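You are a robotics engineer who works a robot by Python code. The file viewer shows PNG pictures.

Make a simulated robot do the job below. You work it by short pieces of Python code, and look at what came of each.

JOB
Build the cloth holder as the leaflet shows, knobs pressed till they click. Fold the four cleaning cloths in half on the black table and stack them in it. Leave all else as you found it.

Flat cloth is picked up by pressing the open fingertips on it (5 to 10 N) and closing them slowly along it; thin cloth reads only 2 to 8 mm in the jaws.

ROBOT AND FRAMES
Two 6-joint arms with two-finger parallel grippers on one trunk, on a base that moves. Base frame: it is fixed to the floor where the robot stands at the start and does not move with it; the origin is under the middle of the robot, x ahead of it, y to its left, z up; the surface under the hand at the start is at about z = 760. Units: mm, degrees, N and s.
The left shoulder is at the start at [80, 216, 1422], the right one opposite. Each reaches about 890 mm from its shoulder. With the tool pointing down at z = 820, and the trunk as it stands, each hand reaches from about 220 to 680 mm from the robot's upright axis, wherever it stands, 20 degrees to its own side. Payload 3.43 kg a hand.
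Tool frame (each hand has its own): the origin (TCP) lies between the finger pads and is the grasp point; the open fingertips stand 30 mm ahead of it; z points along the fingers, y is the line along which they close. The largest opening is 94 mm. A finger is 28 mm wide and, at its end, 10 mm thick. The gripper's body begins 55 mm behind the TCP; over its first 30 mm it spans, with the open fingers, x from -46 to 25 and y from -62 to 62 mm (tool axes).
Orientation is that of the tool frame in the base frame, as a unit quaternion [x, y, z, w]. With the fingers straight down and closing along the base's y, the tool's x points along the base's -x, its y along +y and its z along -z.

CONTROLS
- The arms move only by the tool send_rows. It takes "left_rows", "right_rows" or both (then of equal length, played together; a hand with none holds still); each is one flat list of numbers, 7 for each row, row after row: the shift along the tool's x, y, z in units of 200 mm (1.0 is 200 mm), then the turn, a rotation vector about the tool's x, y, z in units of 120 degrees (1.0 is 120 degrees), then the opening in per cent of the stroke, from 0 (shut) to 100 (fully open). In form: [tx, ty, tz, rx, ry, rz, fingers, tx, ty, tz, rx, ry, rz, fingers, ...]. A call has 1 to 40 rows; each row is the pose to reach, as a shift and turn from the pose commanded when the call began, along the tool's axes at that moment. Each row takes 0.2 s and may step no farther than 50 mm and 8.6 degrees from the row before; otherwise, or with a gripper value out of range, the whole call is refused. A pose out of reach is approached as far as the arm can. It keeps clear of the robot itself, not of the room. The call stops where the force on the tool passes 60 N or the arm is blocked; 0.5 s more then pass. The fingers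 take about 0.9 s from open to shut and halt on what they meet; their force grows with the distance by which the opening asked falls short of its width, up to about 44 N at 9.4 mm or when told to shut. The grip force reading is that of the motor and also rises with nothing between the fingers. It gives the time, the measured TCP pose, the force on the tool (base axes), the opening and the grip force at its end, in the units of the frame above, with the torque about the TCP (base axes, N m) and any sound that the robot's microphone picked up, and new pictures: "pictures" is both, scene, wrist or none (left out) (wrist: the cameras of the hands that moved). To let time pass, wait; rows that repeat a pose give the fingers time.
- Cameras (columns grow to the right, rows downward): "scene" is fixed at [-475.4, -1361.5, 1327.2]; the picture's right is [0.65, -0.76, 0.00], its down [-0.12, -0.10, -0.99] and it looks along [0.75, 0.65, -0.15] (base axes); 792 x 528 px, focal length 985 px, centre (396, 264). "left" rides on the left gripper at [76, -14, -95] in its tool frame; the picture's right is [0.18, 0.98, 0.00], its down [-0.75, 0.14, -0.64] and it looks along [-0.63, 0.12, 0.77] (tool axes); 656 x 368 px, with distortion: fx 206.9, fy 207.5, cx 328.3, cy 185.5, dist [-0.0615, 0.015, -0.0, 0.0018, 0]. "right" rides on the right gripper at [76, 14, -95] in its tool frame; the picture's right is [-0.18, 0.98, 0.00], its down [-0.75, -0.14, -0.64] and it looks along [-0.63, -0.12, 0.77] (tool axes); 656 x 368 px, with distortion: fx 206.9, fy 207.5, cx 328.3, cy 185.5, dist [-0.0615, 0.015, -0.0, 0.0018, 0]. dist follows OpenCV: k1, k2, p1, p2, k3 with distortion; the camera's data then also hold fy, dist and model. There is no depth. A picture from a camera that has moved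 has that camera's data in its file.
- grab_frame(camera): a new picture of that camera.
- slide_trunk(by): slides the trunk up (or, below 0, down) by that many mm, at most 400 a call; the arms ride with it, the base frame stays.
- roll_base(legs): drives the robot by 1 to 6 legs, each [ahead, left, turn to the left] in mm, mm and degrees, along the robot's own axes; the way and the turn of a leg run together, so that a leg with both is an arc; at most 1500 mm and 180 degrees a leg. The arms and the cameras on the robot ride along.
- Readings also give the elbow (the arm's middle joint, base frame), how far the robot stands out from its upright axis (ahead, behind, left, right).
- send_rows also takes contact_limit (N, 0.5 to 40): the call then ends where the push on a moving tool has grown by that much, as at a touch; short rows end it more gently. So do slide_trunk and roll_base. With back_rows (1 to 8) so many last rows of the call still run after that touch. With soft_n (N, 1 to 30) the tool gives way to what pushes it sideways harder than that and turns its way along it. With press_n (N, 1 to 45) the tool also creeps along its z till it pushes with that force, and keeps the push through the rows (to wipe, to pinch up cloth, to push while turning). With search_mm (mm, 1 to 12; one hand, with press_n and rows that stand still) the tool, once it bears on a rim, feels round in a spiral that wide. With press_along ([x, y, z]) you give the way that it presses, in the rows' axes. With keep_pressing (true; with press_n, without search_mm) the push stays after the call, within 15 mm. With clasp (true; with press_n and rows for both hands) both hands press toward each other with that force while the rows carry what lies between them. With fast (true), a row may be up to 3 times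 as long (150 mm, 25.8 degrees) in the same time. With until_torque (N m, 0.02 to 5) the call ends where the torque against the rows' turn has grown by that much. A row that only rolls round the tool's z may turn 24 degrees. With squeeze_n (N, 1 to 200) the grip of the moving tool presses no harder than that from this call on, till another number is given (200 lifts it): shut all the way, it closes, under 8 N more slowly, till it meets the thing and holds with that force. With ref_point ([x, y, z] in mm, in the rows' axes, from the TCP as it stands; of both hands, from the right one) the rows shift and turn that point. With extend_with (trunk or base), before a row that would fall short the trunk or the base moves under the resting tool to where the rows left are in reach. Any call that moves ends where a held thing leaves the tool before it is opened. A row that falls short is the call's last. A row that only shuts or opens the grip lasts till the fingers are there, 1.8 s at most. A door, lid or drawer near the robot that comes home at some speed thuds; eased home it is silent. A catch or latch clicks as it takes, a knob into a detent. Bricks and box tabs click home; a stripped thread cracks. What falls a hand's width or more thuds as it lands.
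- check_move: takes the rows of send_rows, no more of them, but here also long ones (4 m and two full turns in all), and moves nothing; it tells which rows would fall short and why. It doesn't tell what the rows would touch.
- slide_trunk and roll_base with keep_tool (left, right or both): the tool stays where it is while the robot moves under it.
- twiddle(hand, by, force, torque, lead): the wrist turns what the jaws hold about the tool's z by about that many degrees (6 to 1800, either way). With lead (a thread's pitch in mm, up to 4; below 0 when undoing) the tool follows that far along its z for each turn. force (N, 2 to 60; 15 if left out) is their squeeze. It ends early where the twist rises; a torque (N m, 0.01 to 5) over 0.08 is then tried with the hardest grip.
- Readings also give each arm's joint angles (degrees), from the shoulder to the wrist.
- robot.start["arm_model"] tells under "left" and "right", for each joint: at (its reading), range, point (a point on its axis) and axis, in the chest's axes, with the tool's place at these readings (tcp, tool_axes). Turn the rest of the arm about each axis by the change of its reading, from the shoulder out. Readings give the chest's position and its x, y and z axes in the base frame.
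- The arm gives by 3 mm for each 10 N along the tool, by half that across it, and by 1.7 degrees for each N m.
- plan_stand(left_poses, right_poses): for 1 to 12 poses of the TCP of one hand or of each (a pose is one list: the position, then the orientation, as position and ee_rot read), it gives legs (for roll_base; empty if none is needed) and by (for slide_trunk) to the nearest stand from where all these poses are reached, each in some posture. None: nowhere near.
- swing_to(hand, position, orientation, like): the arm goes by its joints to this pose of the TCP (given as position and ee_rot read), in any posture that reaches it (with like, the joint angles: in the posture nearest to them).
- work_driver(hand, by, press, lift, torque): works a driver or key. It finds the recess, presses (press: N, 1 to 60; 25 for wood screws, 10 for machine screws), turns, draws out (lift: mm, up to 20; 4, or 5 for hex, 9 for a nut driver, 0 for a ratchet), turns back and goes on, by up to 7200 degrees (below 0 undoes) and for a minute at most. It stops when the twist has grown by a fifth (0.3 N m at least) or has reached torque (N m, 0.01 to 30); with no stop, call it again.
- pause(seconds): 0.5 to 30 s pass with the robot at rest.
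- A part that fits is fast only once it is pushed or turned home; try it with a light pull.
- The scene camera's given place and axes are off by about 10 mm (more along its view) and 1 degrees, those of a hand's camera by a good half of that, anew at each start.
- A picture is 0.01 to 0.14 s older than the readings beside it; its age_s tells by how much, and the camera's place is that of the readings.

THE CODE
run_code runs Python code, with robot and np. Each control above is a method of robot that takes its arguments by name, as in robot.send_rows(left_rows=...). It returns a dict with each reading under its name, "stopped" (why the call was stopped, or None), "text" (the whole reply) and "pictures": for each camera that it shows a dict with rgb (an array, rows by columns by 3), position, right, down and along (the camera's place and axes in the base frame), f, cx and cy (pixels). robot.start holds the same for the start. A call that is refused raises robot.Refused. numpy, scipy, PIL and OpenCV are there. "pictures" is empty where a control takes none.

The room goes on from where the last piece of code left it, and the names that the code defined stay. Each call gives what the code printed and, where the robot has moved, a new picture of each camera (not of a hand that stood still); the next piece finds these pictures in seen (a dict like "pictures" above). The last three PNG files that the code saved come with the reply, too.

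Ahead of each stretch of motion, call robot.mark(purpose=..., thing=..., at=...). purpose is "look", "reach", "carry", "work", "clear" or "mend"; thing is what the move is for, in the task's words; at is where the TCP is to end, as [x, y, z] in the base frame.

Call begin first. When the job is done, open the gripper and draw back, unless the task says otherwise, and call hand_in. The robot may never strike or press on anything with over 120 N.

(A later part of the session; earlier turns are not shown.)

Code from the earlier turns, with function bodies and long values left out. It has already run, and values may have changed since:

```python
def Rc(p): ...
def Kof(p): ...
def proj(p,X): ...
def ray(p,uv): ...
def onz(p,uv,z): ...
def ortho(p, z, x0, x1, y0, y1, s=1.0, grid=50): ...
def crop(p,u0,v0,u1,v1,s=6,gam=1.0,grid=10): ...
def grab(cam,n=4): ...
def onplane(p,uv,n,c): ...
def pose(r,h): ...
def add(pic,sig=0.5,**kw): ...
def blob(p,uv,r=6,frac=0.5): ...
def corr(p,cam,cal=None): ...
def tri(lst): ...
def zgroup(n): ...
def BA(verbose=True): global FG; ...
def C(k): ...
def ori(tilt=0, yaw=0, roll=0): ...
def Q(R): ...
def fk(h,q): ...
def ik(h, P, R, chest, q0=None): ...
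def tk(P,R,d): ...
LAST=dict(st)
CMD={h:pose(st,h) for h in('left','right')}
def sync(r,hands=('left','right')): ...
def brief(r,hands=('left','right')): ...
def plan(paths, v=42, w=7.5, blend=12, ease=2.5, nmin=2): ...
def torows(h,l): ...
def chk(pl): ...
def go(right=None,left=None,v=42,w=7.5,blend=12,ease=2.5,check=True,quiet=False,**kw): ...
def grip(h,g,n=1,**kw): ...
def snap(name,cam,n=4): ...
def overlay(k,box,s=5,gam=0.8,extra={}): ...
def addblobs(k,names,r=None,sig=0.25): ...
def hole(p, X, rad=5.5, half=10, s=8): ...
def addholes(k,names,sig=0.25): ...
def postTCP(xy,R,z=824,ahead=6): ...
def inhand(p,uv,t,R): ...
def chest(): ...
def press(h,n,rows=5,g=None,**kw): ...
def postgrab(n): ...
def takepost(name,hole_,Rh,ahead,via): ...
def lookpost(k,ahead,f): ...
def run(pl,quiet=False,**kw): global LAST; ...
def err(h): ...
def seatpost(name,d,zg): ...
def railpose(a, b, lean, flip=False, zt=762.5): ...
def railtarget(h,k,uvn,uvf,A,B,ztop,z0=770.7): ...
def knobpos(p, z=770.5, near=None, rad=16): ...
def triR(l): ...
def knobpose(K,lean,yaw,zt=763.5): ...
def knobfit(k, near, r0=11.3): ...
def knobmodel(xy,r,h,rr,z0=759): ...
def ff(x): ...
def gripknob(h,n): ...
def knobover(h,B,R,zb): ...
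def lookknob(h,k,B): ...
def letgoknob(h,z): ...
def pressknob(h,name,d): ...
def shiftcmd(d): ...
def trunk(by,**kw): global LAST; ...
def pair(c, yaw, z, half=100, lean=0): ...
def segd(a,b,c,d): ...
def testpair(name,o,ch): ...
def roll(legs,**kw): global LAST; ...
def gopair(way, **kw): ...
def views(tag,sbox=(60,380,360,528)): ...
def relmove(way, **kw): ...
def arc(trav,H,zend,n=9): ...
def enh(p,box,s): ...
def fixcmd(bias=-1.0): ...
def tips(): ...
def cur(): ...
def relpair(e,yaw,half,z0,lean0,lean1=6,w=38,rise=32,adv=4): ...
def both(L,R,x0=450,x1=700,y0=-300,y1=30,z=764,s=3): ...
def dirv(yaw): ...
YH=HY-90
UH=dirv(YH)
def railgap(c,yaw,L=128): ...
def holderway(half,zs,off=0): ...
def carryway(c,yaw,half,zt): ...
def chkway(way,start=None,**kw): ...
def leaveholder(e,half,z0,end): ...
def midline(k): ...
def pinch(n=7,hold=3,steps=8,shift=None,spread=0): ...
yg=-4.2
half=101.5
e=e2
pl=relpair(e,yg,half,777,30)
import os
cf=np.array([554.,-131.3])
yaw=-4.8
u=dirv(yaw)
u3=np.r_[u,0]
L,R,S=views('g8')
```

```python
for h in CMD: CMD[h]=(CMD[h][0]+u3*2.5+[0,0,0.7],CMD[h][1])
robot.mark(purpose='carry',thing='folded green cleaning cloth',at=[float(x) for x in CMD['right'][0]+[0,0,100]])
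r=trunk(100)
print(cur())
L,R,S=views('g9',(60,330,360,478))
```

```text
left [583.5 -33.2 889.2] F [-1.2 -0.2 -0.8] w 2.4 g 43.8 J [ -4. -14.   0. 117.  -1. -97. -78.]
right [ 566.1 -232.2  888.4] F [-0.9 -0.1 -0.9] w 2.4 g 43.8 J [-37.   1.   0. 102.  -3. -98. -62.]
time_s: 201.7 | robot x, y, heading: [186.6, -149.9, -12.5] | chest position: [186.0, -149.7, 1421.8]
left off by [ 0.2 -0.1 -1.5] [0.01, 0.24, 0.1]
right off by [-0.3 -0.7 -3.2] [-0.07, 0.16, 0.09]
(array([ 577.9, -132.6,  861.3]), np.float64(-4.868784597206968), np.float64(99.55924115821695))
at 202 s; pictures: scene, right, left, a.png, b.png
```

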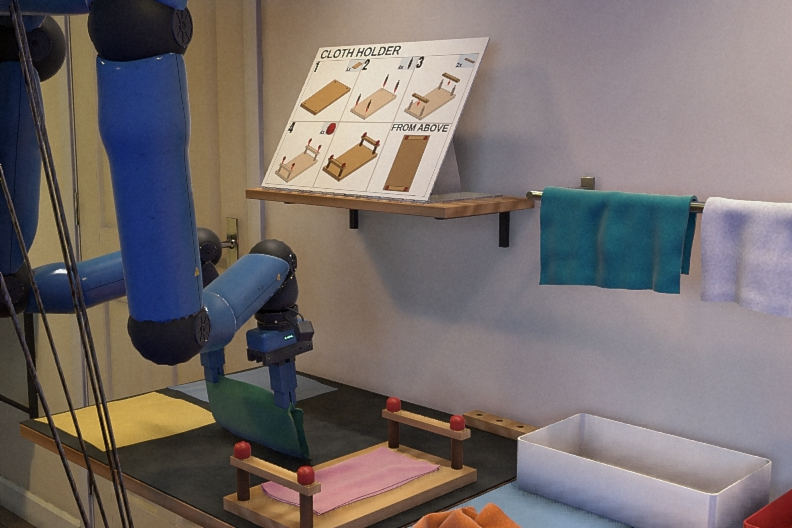

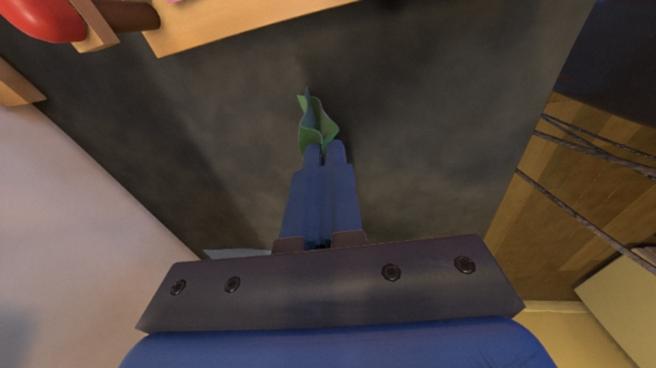

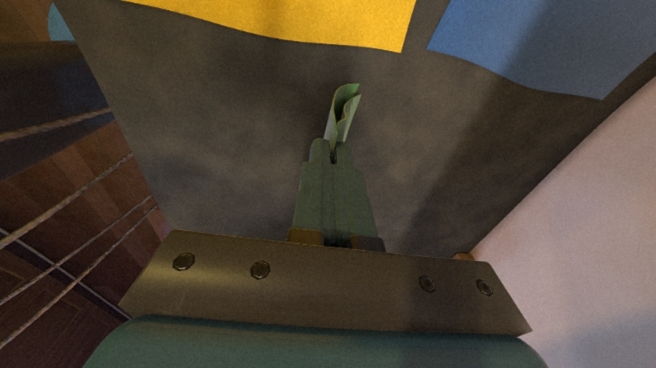

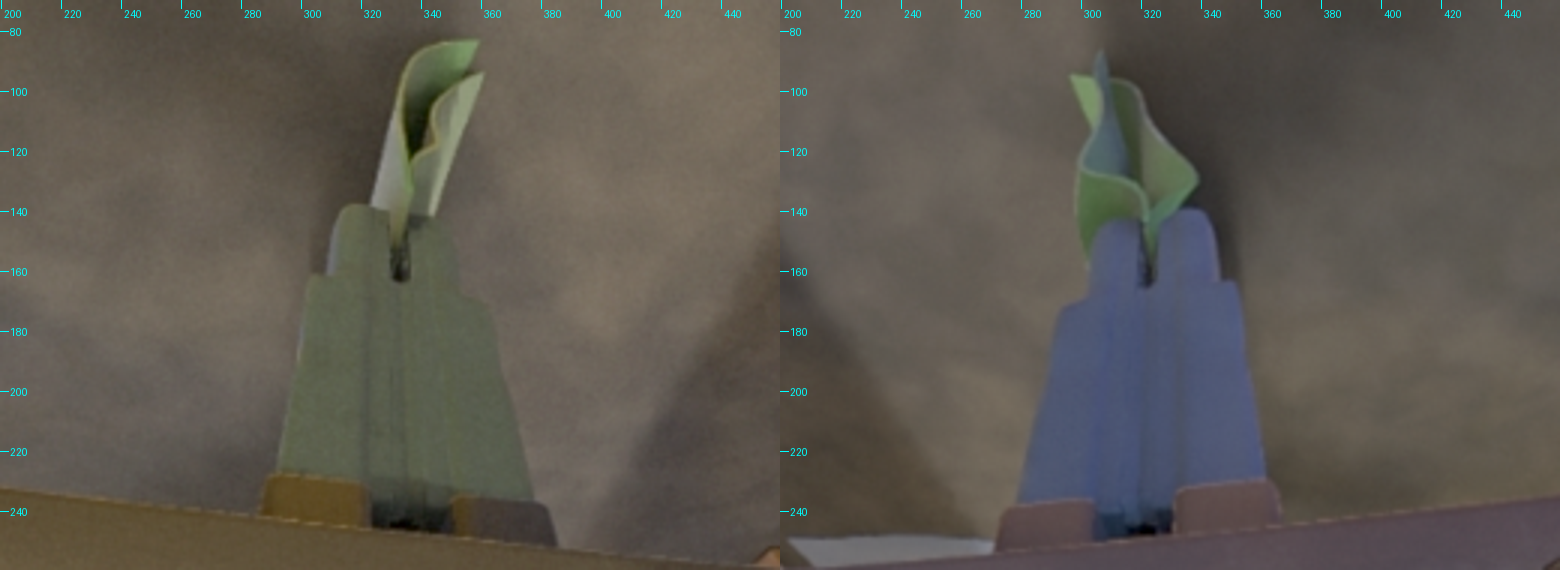

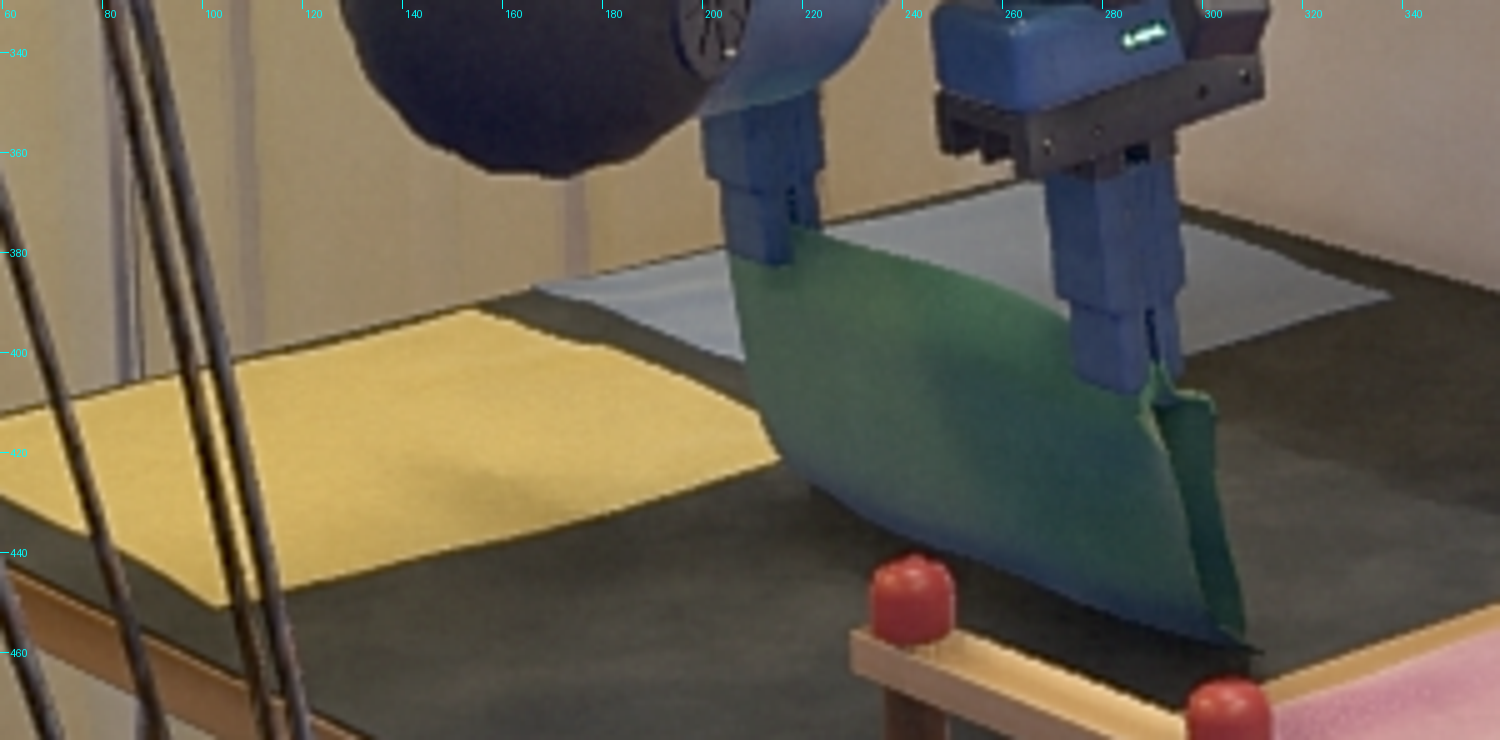

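```python
fixcmd()
c,yaw,_=cur(); half=101; zs=786
hw,eh=holderway(half,zs)
way=[(pair(c[:2]+[-10,-6],yaw-3,893,half,6),0)]+carryway(c[:2],yaw,half,922)[2:]+hw[:2]
robot.mark(purpose='carry',thing='folded green cleaning cloth',at=[float(x) for x in hw[1][0]['right'][0]])
gopair(way,v=32,ease=3)
L,R,S=views('g10',(200,330,500,528))
```

```text
[140, 127, 95, 38, 22, 12]
left [ 637.9 -472.7  942.2] F [-2.8  2.9  1.5] w 2.4 g 44.0 J [ -44.   44.    0.   45.    4.  -85. -128.]
right [ 437.7 -460.3  944.7] F [ 3.7 -0.1 -0.6] w 2.4 g 44.3 J [   3.  -18.    0.  130.   -6. -110.  -14.]
time_s: 206.4 | left joints allow a turn about the tool's z of: [40.0, -300.0] | right joints allow a turn about the tool's z of: [180.0, -150.0] | robot x, y, heading: [186.6, -149.9, -12.5] | chest position: [185.8, -150.0, 1421.8]
at 208 s; pictures: scene, right, left, a.png, b.png
```

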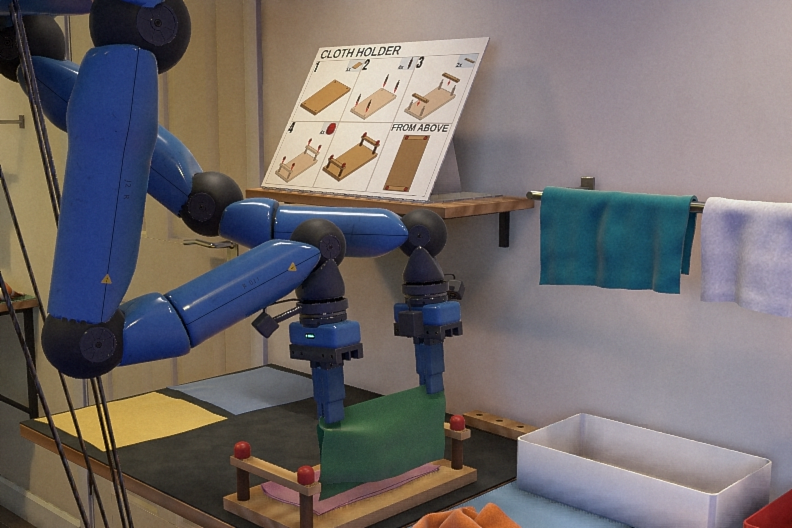

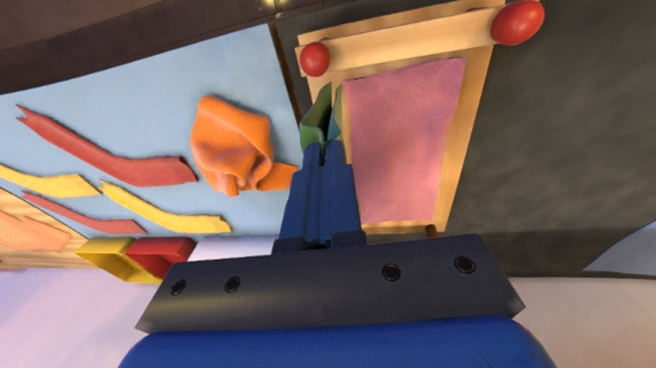

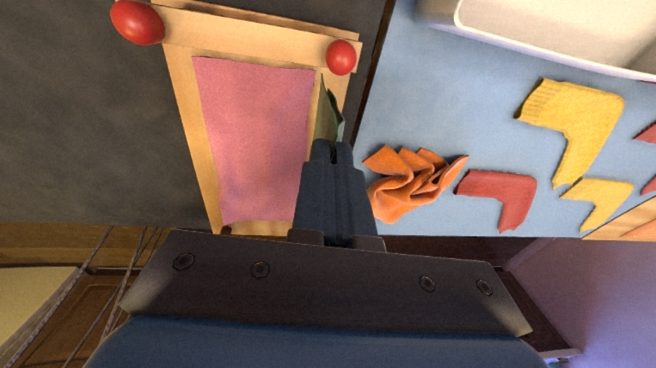

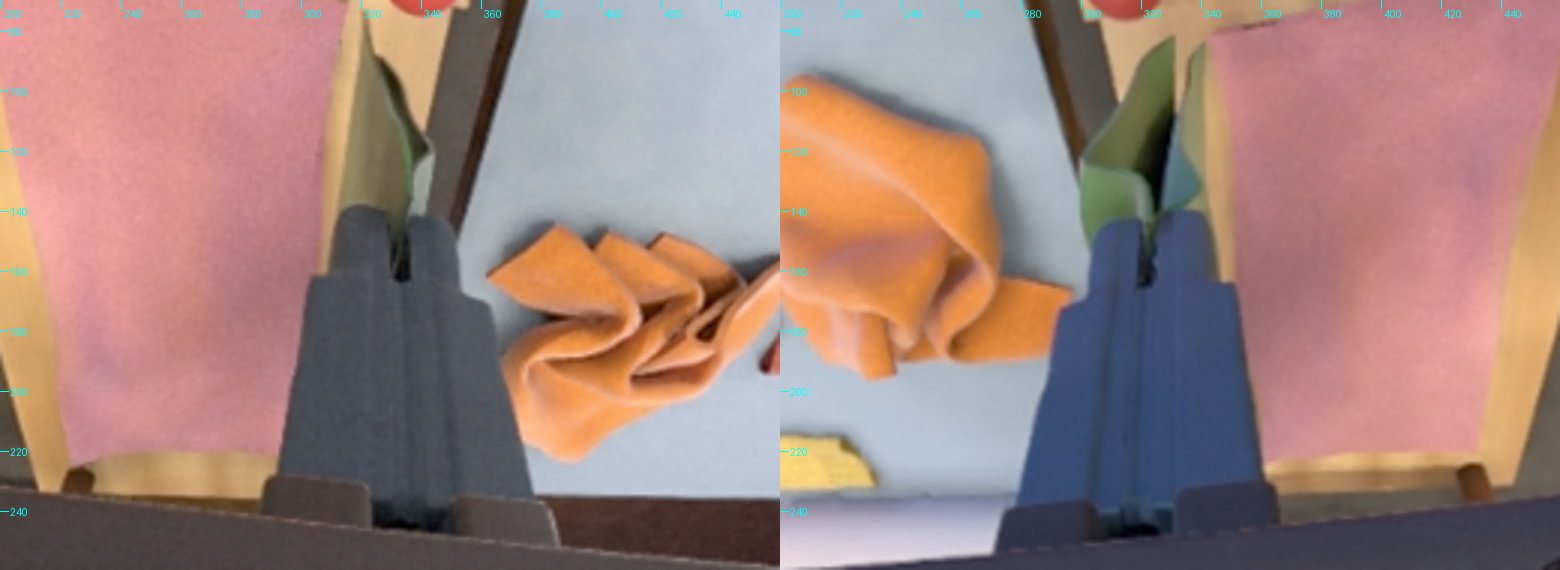

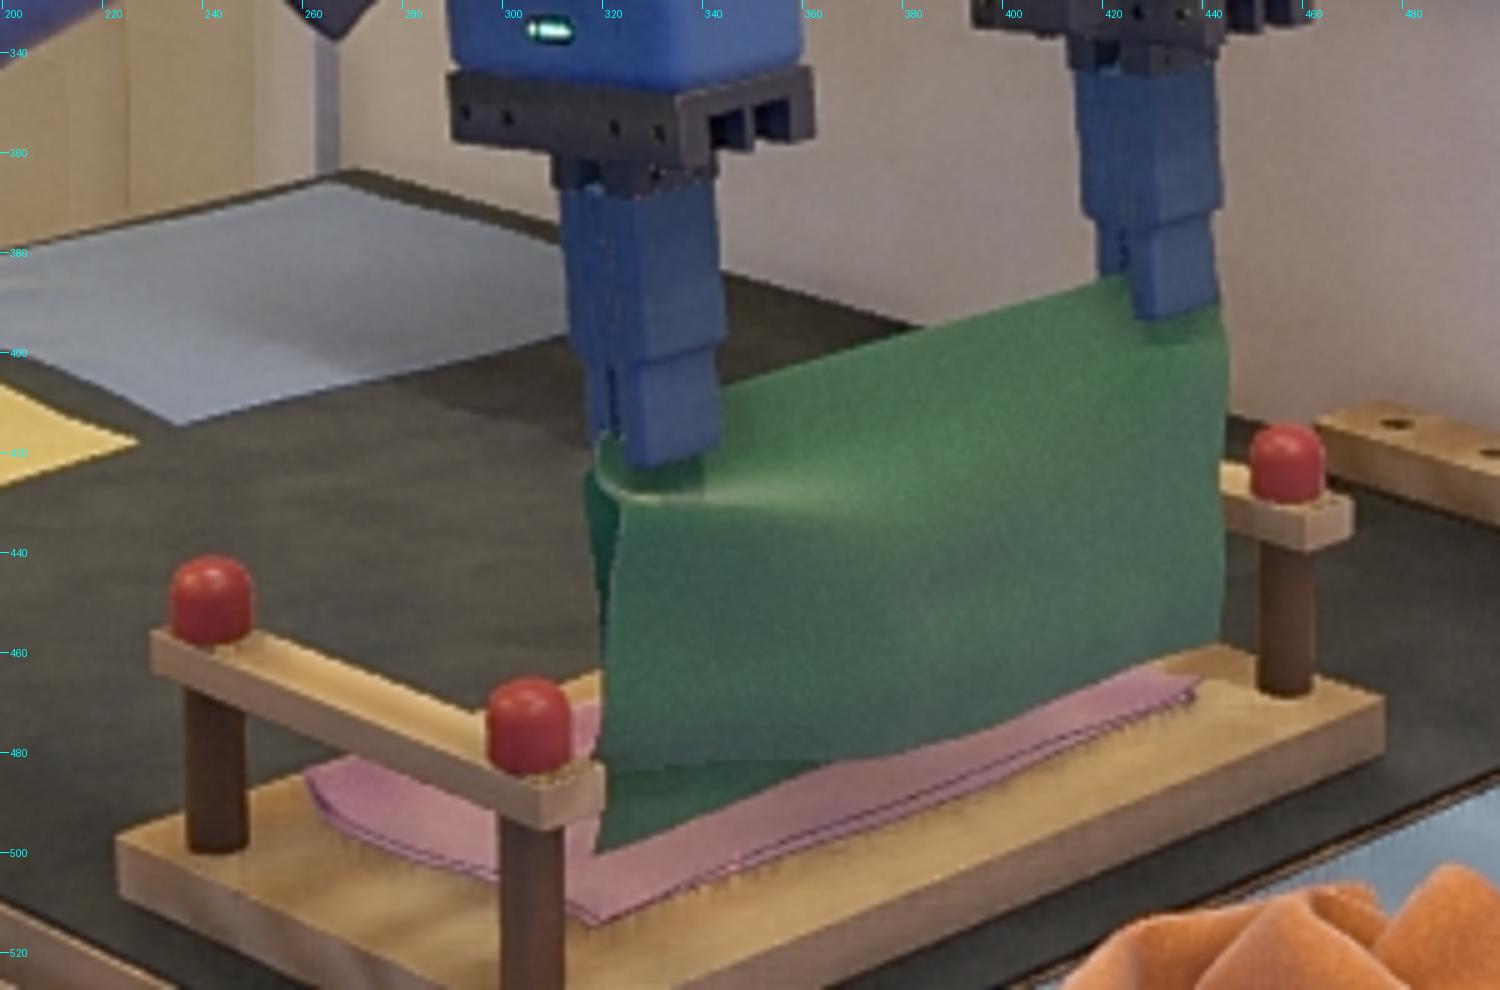

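```python
robot.mark(purpose='carry',thing='folded green cleaning cloth',at=[float(x) for x in hw[-1][0]['right'][0]])
gopair(hw[2:],v=18,blend=10)
L,R,S=views('g11',(200,330,500,528))
```

```text
left [ 646.2 -347.5  826.7] F [-2.1  1.2  1.6] w 2.4 g 44.0 J [ -28.   17.    0.   65.   26.  -66. -151.]
right [ 446.1 -336.2  829.2] F [4.6 0.6 0.7] w 2.4 g 44.4 J [ -44.  -12.    0.   99.  -25. -104.   32.]
time_s: 210.6 | left joints allow a turn about the tool's z of: [20.0, -320.0] | right joints allow a turn about the tool's z of: [140.0, -200.0] | robot x, y, heading: [186.6, -149.9, -12.5] | chest position: [185.8, -149.9, 1421.8]
at 211 s; pictures: scene, right, left, a.png, b.png
```

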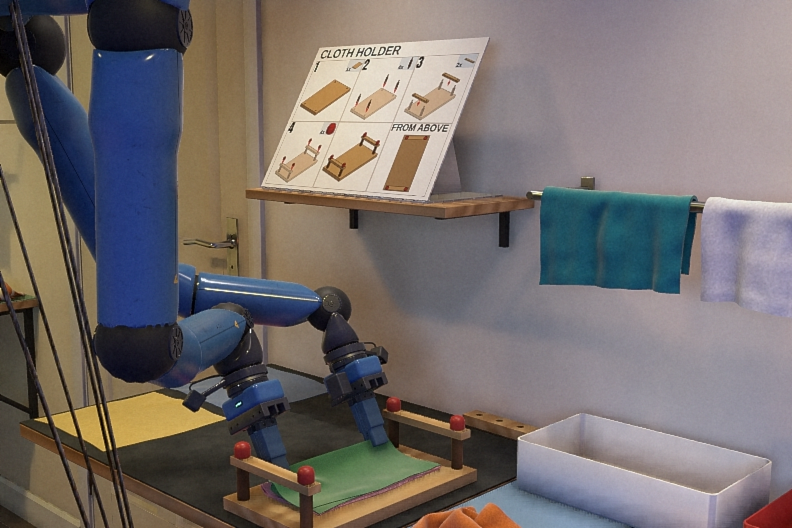

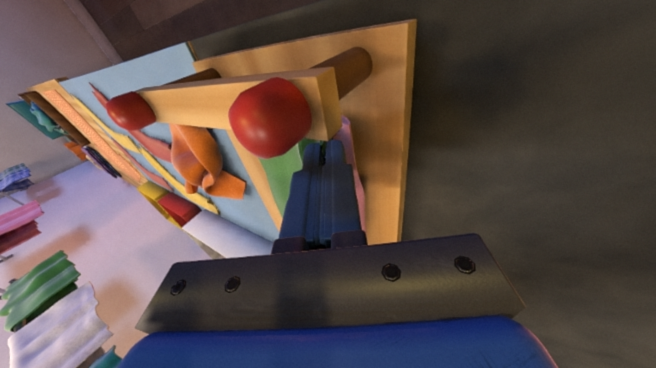

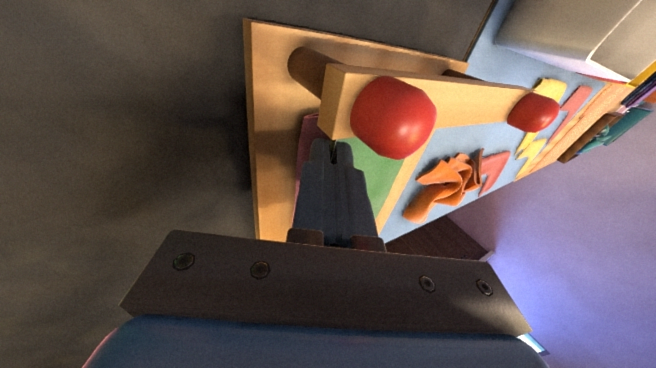

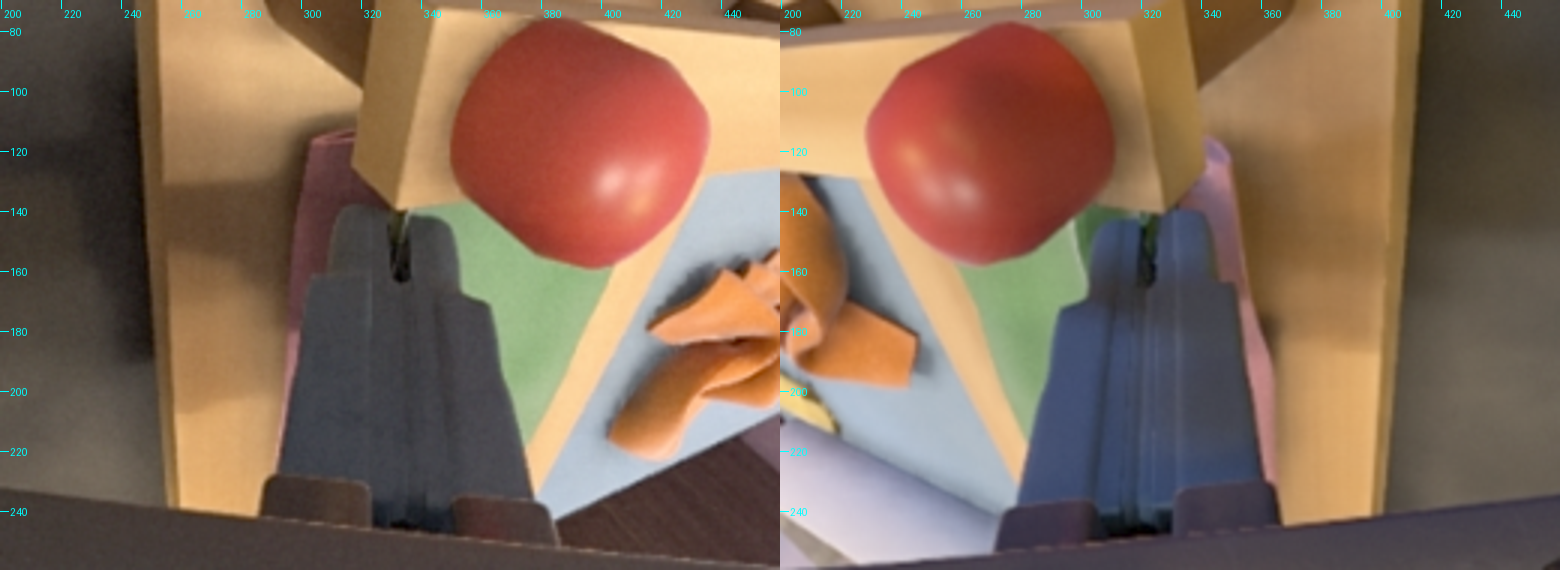

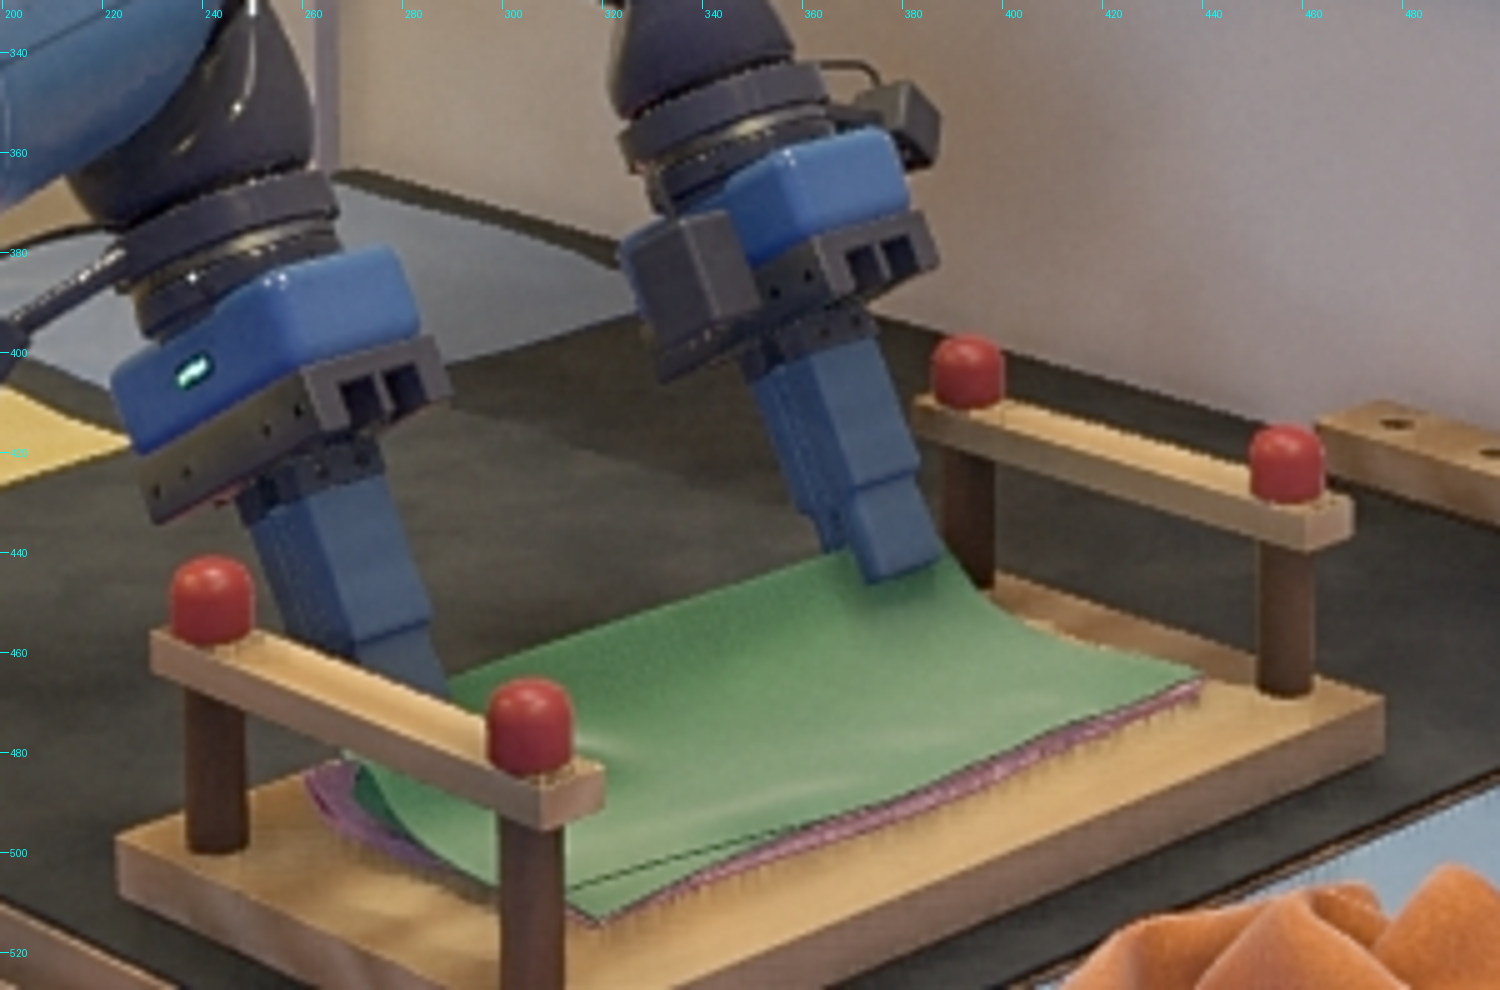

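```python
print(LAST['text'])
cy,yy=midline('y'); print(cy,yy)
S1=np.array([186.6,-149.9]); S2=np.array([190,122.]); endc=cy-(S2-S1)
pl=leaveholder(eh,101,zs+17,[pair([553,-205],-45,895,100,8),pair(endc,yy,860,100,2)])
for i in range(0,len(pl['left']),40): pass
print(len(pl['left']), chk(pl)[:600])
```

```text
time_s: 210.6
left_position: [646.2, -347.5, 826.7]
left_ee_rot: [0.966, -0.031, -0.01, 0.257]
left_ft_force: [-2.1, 1.2, 1.6]
left_moment: [0.04, 0.06, -0.07]
left_width: 2.4
left_grasp_force: 44.0
left_joint angles: [-27.8, 16.7, 0.0, 65.3, 26.1, -65.8, -150.9]
left_elbow: [417.0, -46.0, 1086.0]
right_position: [446.1, -336.2, 829.2]
right_ee_rot: [0.029, 0.965, -0.26, -0.008]
right_ft_force: [4.6, 0.6, 0.7]
right_moment: [0.02, 0.11, 0.14]
right_width: 2.4
right_grasp_force: 44.4
right_joint angles: [-43.9, -12.2, 0.0, 99.3, -25.1, -104.0, 32.4]
right_elbow: [183.0, -399.0, 1060.0]
left joints allow a turn about the tool's z of: [20.0, -320.0]
right joints allow a turn about the tool's z of: [140.0, -200.0]
trunk travel left (down, up): [-753.0, 87.0]
robot x, y, heading: [186.6, -149.9, -12.5]
stands out: [590.0, 380.0, 350.0, 340.0]
chest position: [185.8, -149.9, 1421.8]
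chest axes: [[0.9767, -0.2145, -0.0002], [0.2145, 0.9767, 0.0001], [0.0002, -0.0002, 1.0]]
[540.9 157.3] -3.303163692424178
20 every row is in reach
at 211 s; pictures: scene
```

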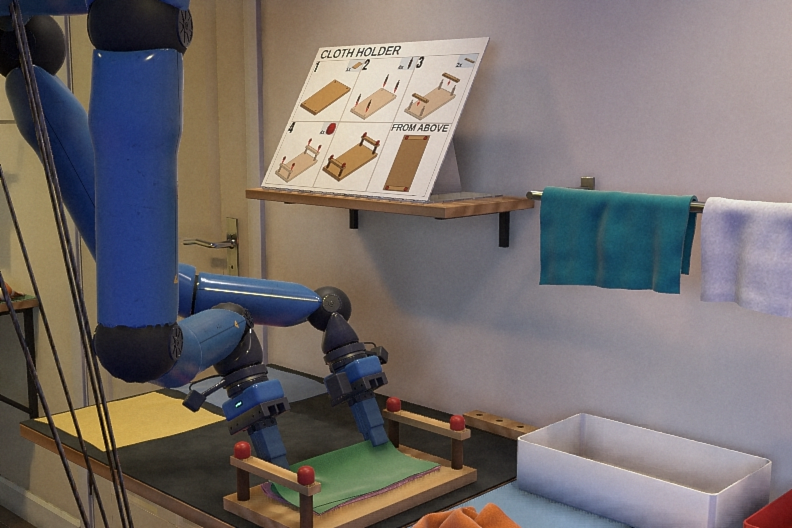

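```python
robot.mark(purpose='clear',thing='folded green cleaning cloth',at=[float(x) for x in pl['right'][4][0]])
run({h:pl[h][:5] for h in pl})
L,R,S=views('g12',(200,380,500,528))
```

```text
left [ 648.  -325.8  860.2] F [-1.1 -0.2 -0.8] w 38.5 g 0.1 J [ -27.   14.    0.   76.   22.  -76. -147.]
right [ 446.2 -314.2  861.9] F [ 1.   0.9 -0.9] w 38.1 g 0.0 J [ -46.  -12.    0.  106.  -22. -109.   32.]
time_s: 217.0 | left joints allow a turn about the tool's z of: [20.0, -320.0] | right joints allow a turn about the tool's z of: [140.0, -200.0] | robot x, y, heading: [186.6, -149.9, -12.5] | chest position: [185.8, -149.7, 1421.8]
at 217 s; pictures: scene, right, left, a.png, b.png
```

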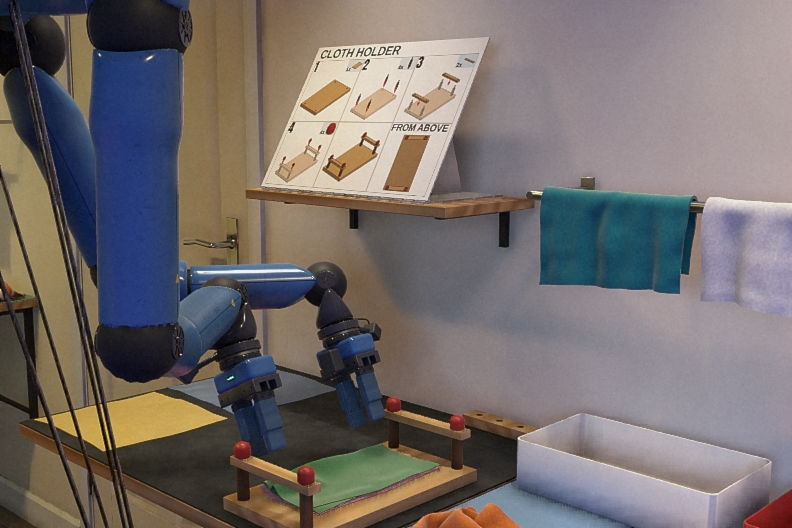

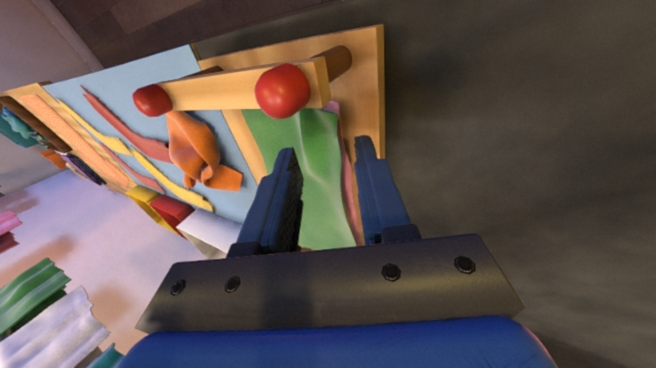

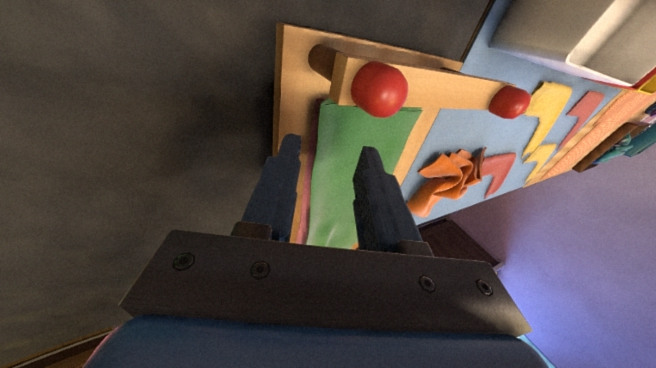

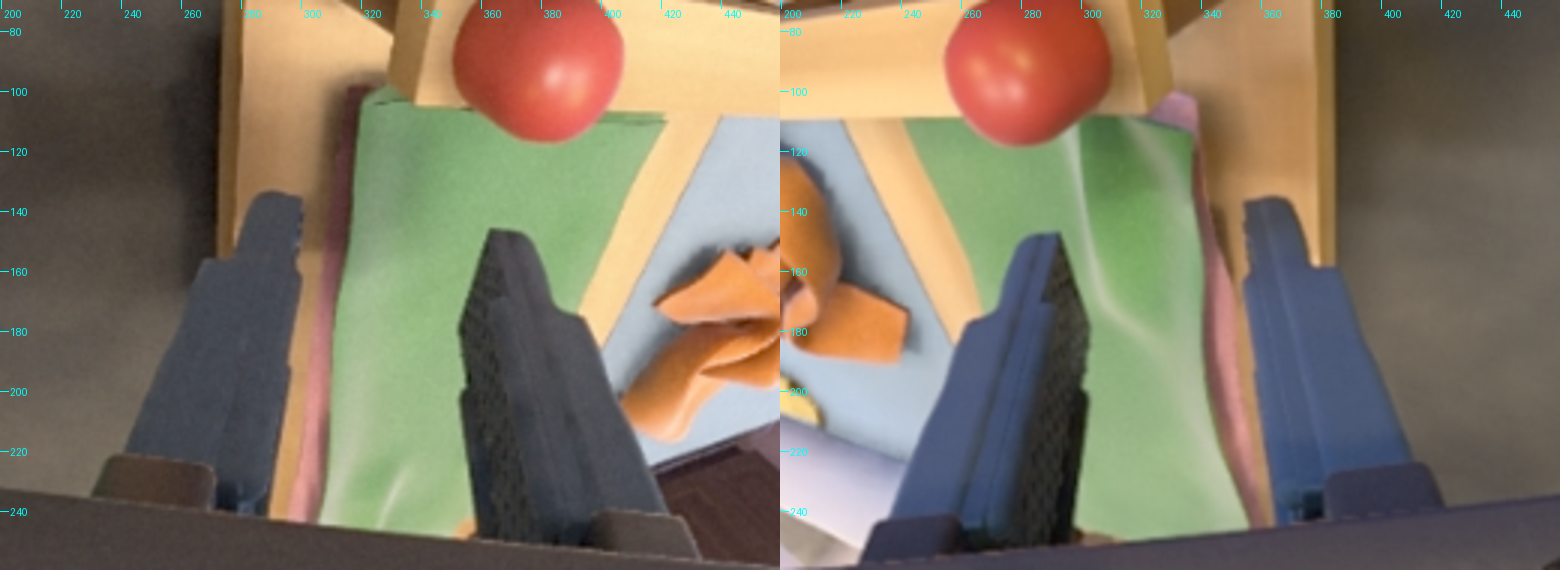

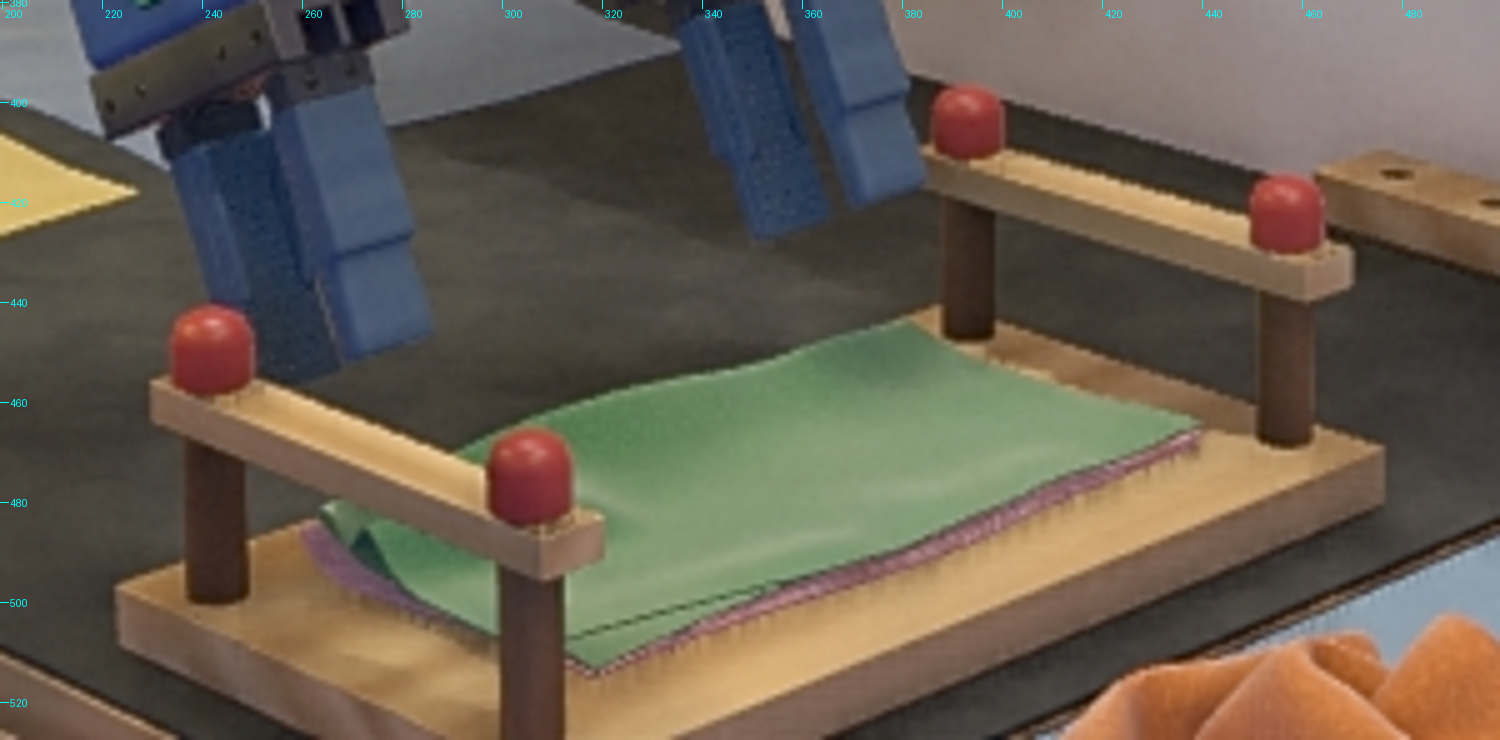

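```python
for nm,p,z in (('top edge a',(314,507),788),('top edge b',(358,495.5),788),('low corner',(319,513),786),('low edge',(345,501),787),('far corner',(439,464.5),788),('pink corner',(319,514.5),783)):
    print(nm,onz(S,p,z))
crop(S,250,460,380,528,10,0.8,10).save('b.png')
crop(R,220,70,380,250,5,0.7,10).save('a.png')
```

```text
top edge a [[ 427.1 -440.3  788. ]]
top edge b [[ 496.2 -458.5  788. ]]
low corner [[ 420.5 -456.5  786. ]]
low edge [[ 471.7 -456.5  787. ]]
far corner [[ 667.2 -469.5  788. ]]
pink corner [[ 421.9 -455.1  783. ]]
at 217 s; pictures: b.png, a.png
```

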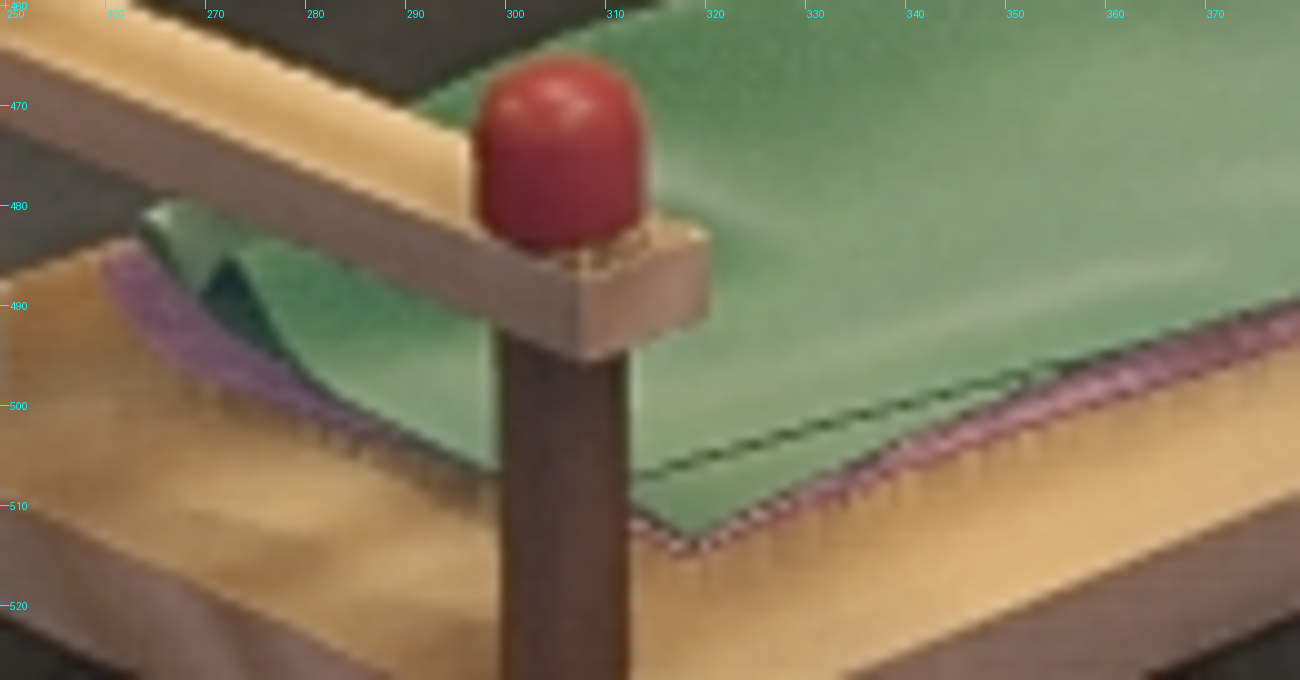

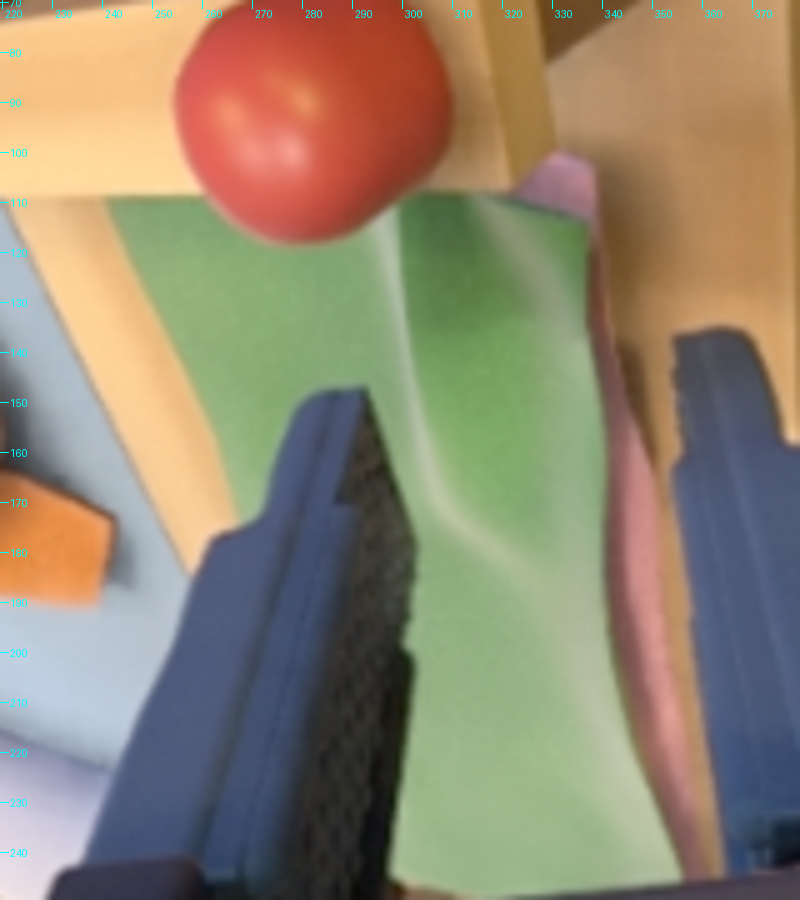

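```python
def rp(d,z,ln,hf=97): 
    o=pair(eh+UH*d,YH,z,hf,ln)['right']; return (o[0],o[1],38)
robot.mark(purpose='mend',thing='pucker in the green cleaning cloth',at=[float(x) for x in rp(84,797,10)[0]])
go(right=[rp(-5,838,22),rp(55,838,14),rp(84,815,10),rp(84,797,10)],v=28,blend=10,ease=2)
err('right')
L,R,S=views('g13',(200,380,500,528))
```

```text
right [ 443.6 -429.9  827.1] F [1.7 0.9 0.9] w 38.1 g 0.0 J [ -8. -20.   0. 109. -10. -90.  -0.]
time_s: 219.0 | right joints allow a turn about the tool's z of: [170.0, -170.0] | robot x, y, heading: [186.7, -149.9, -12.5] | chest position: [185.7, -149.8, 1421.8]
right off by [-0.4 -0.3  0.6] [-0.44, 0.26, -0.21]
at 219 s; pictures: scene, right, a.png, b.png
```

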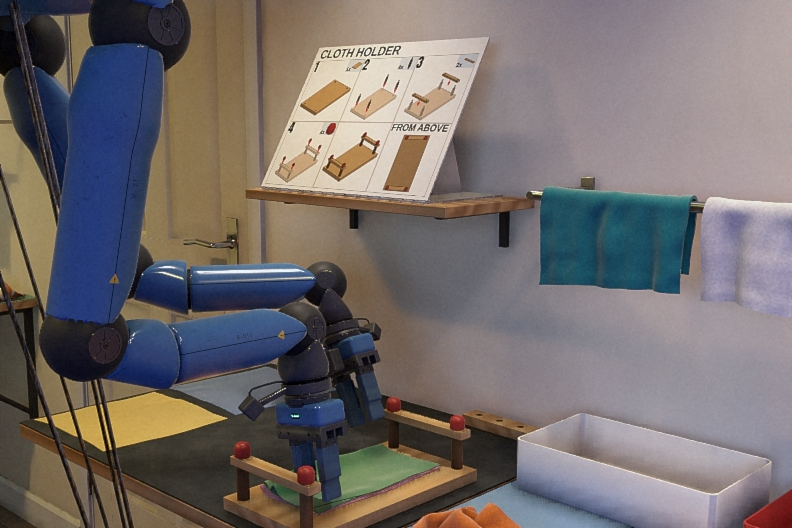

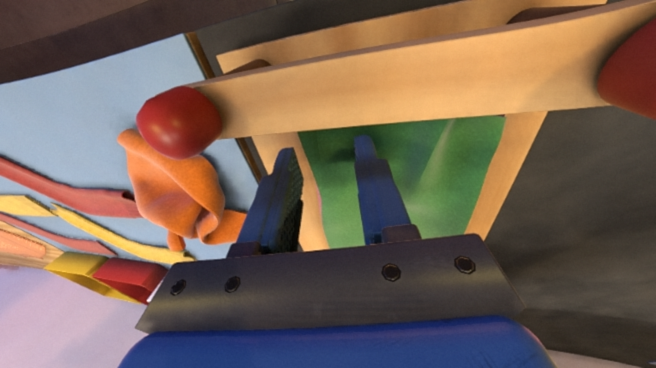

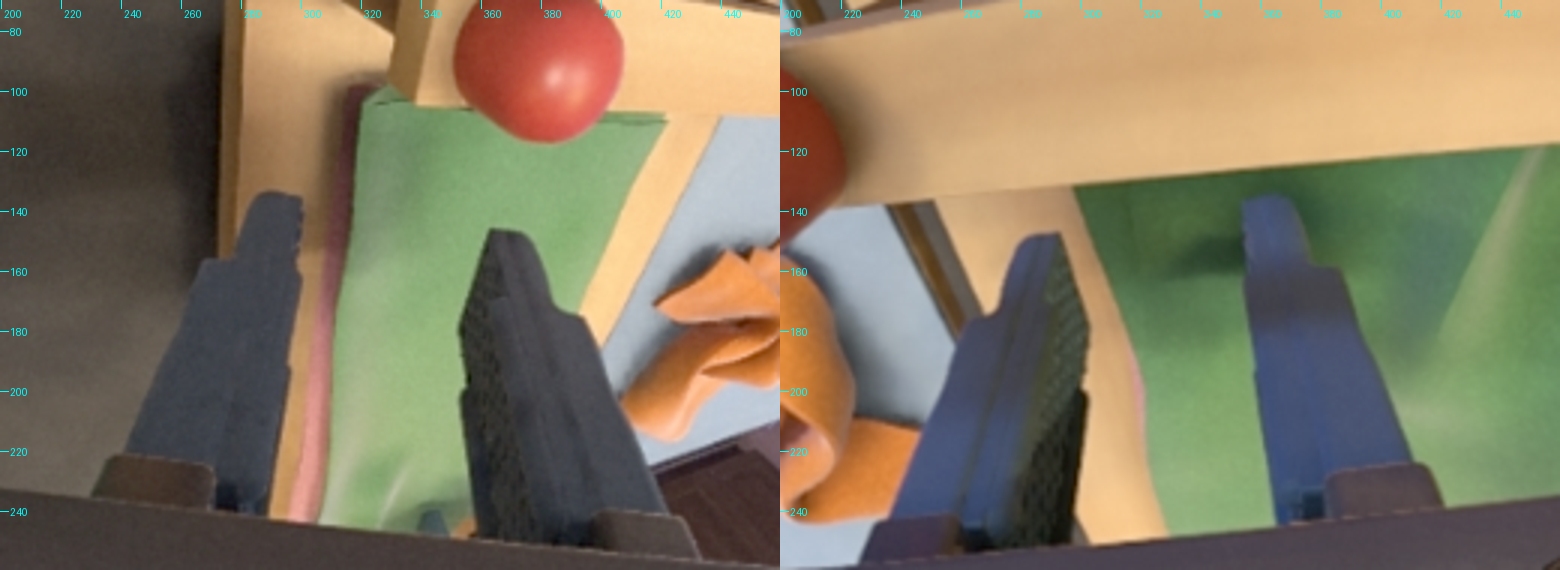

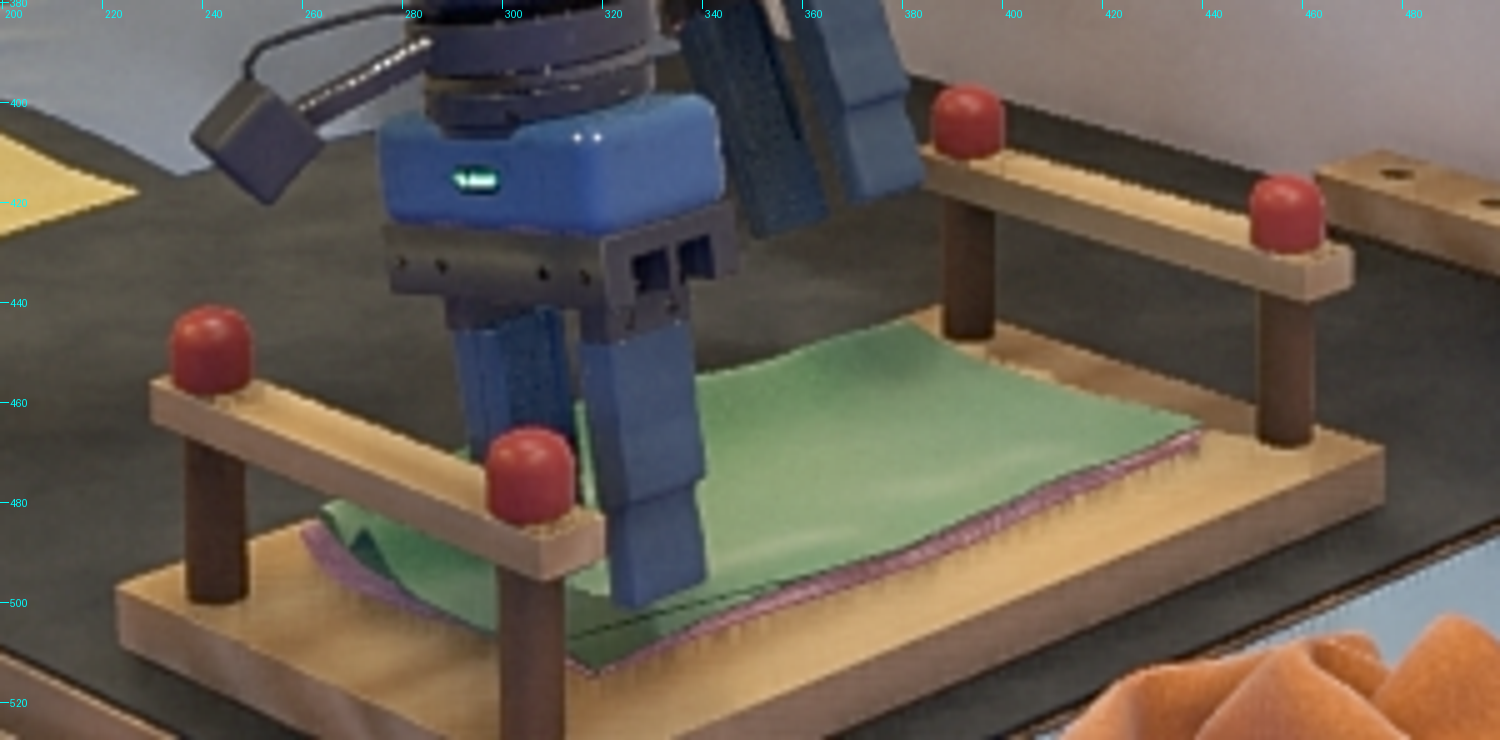

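```python
t,Rr=CMD['right']; U3=np.r_[UH,0]
robot.mark(purpose='mend',thing='pucker in the green cleaning cloth',at=[float(x) for x in t+U3*15-[0,0,6]])
r=run({'right':[(t,Rr,38)]*3+[(t+U3*d,Rr,38) for d in (3,7,12,15)]},press_n=3)
L,R,S=views('g14',(200,380,500,528))
```

```text
right [ 442.4 -445.2  825.5] F [ 1.  -0.3  1.2] w 38.1 g 0.1 J [ -5. -20.   0. 109. -10. -89.  -4.]
time_s: 220.8 | right joints allow a turn about the tool's z of: [170.0, -160.0] | robot x, y, heading: [186.6, -149.9, -12.5] | chest position: [185.7, -149.8, 1421.8]
at 221 s; pictures: scene, right, a.png, b.png
```

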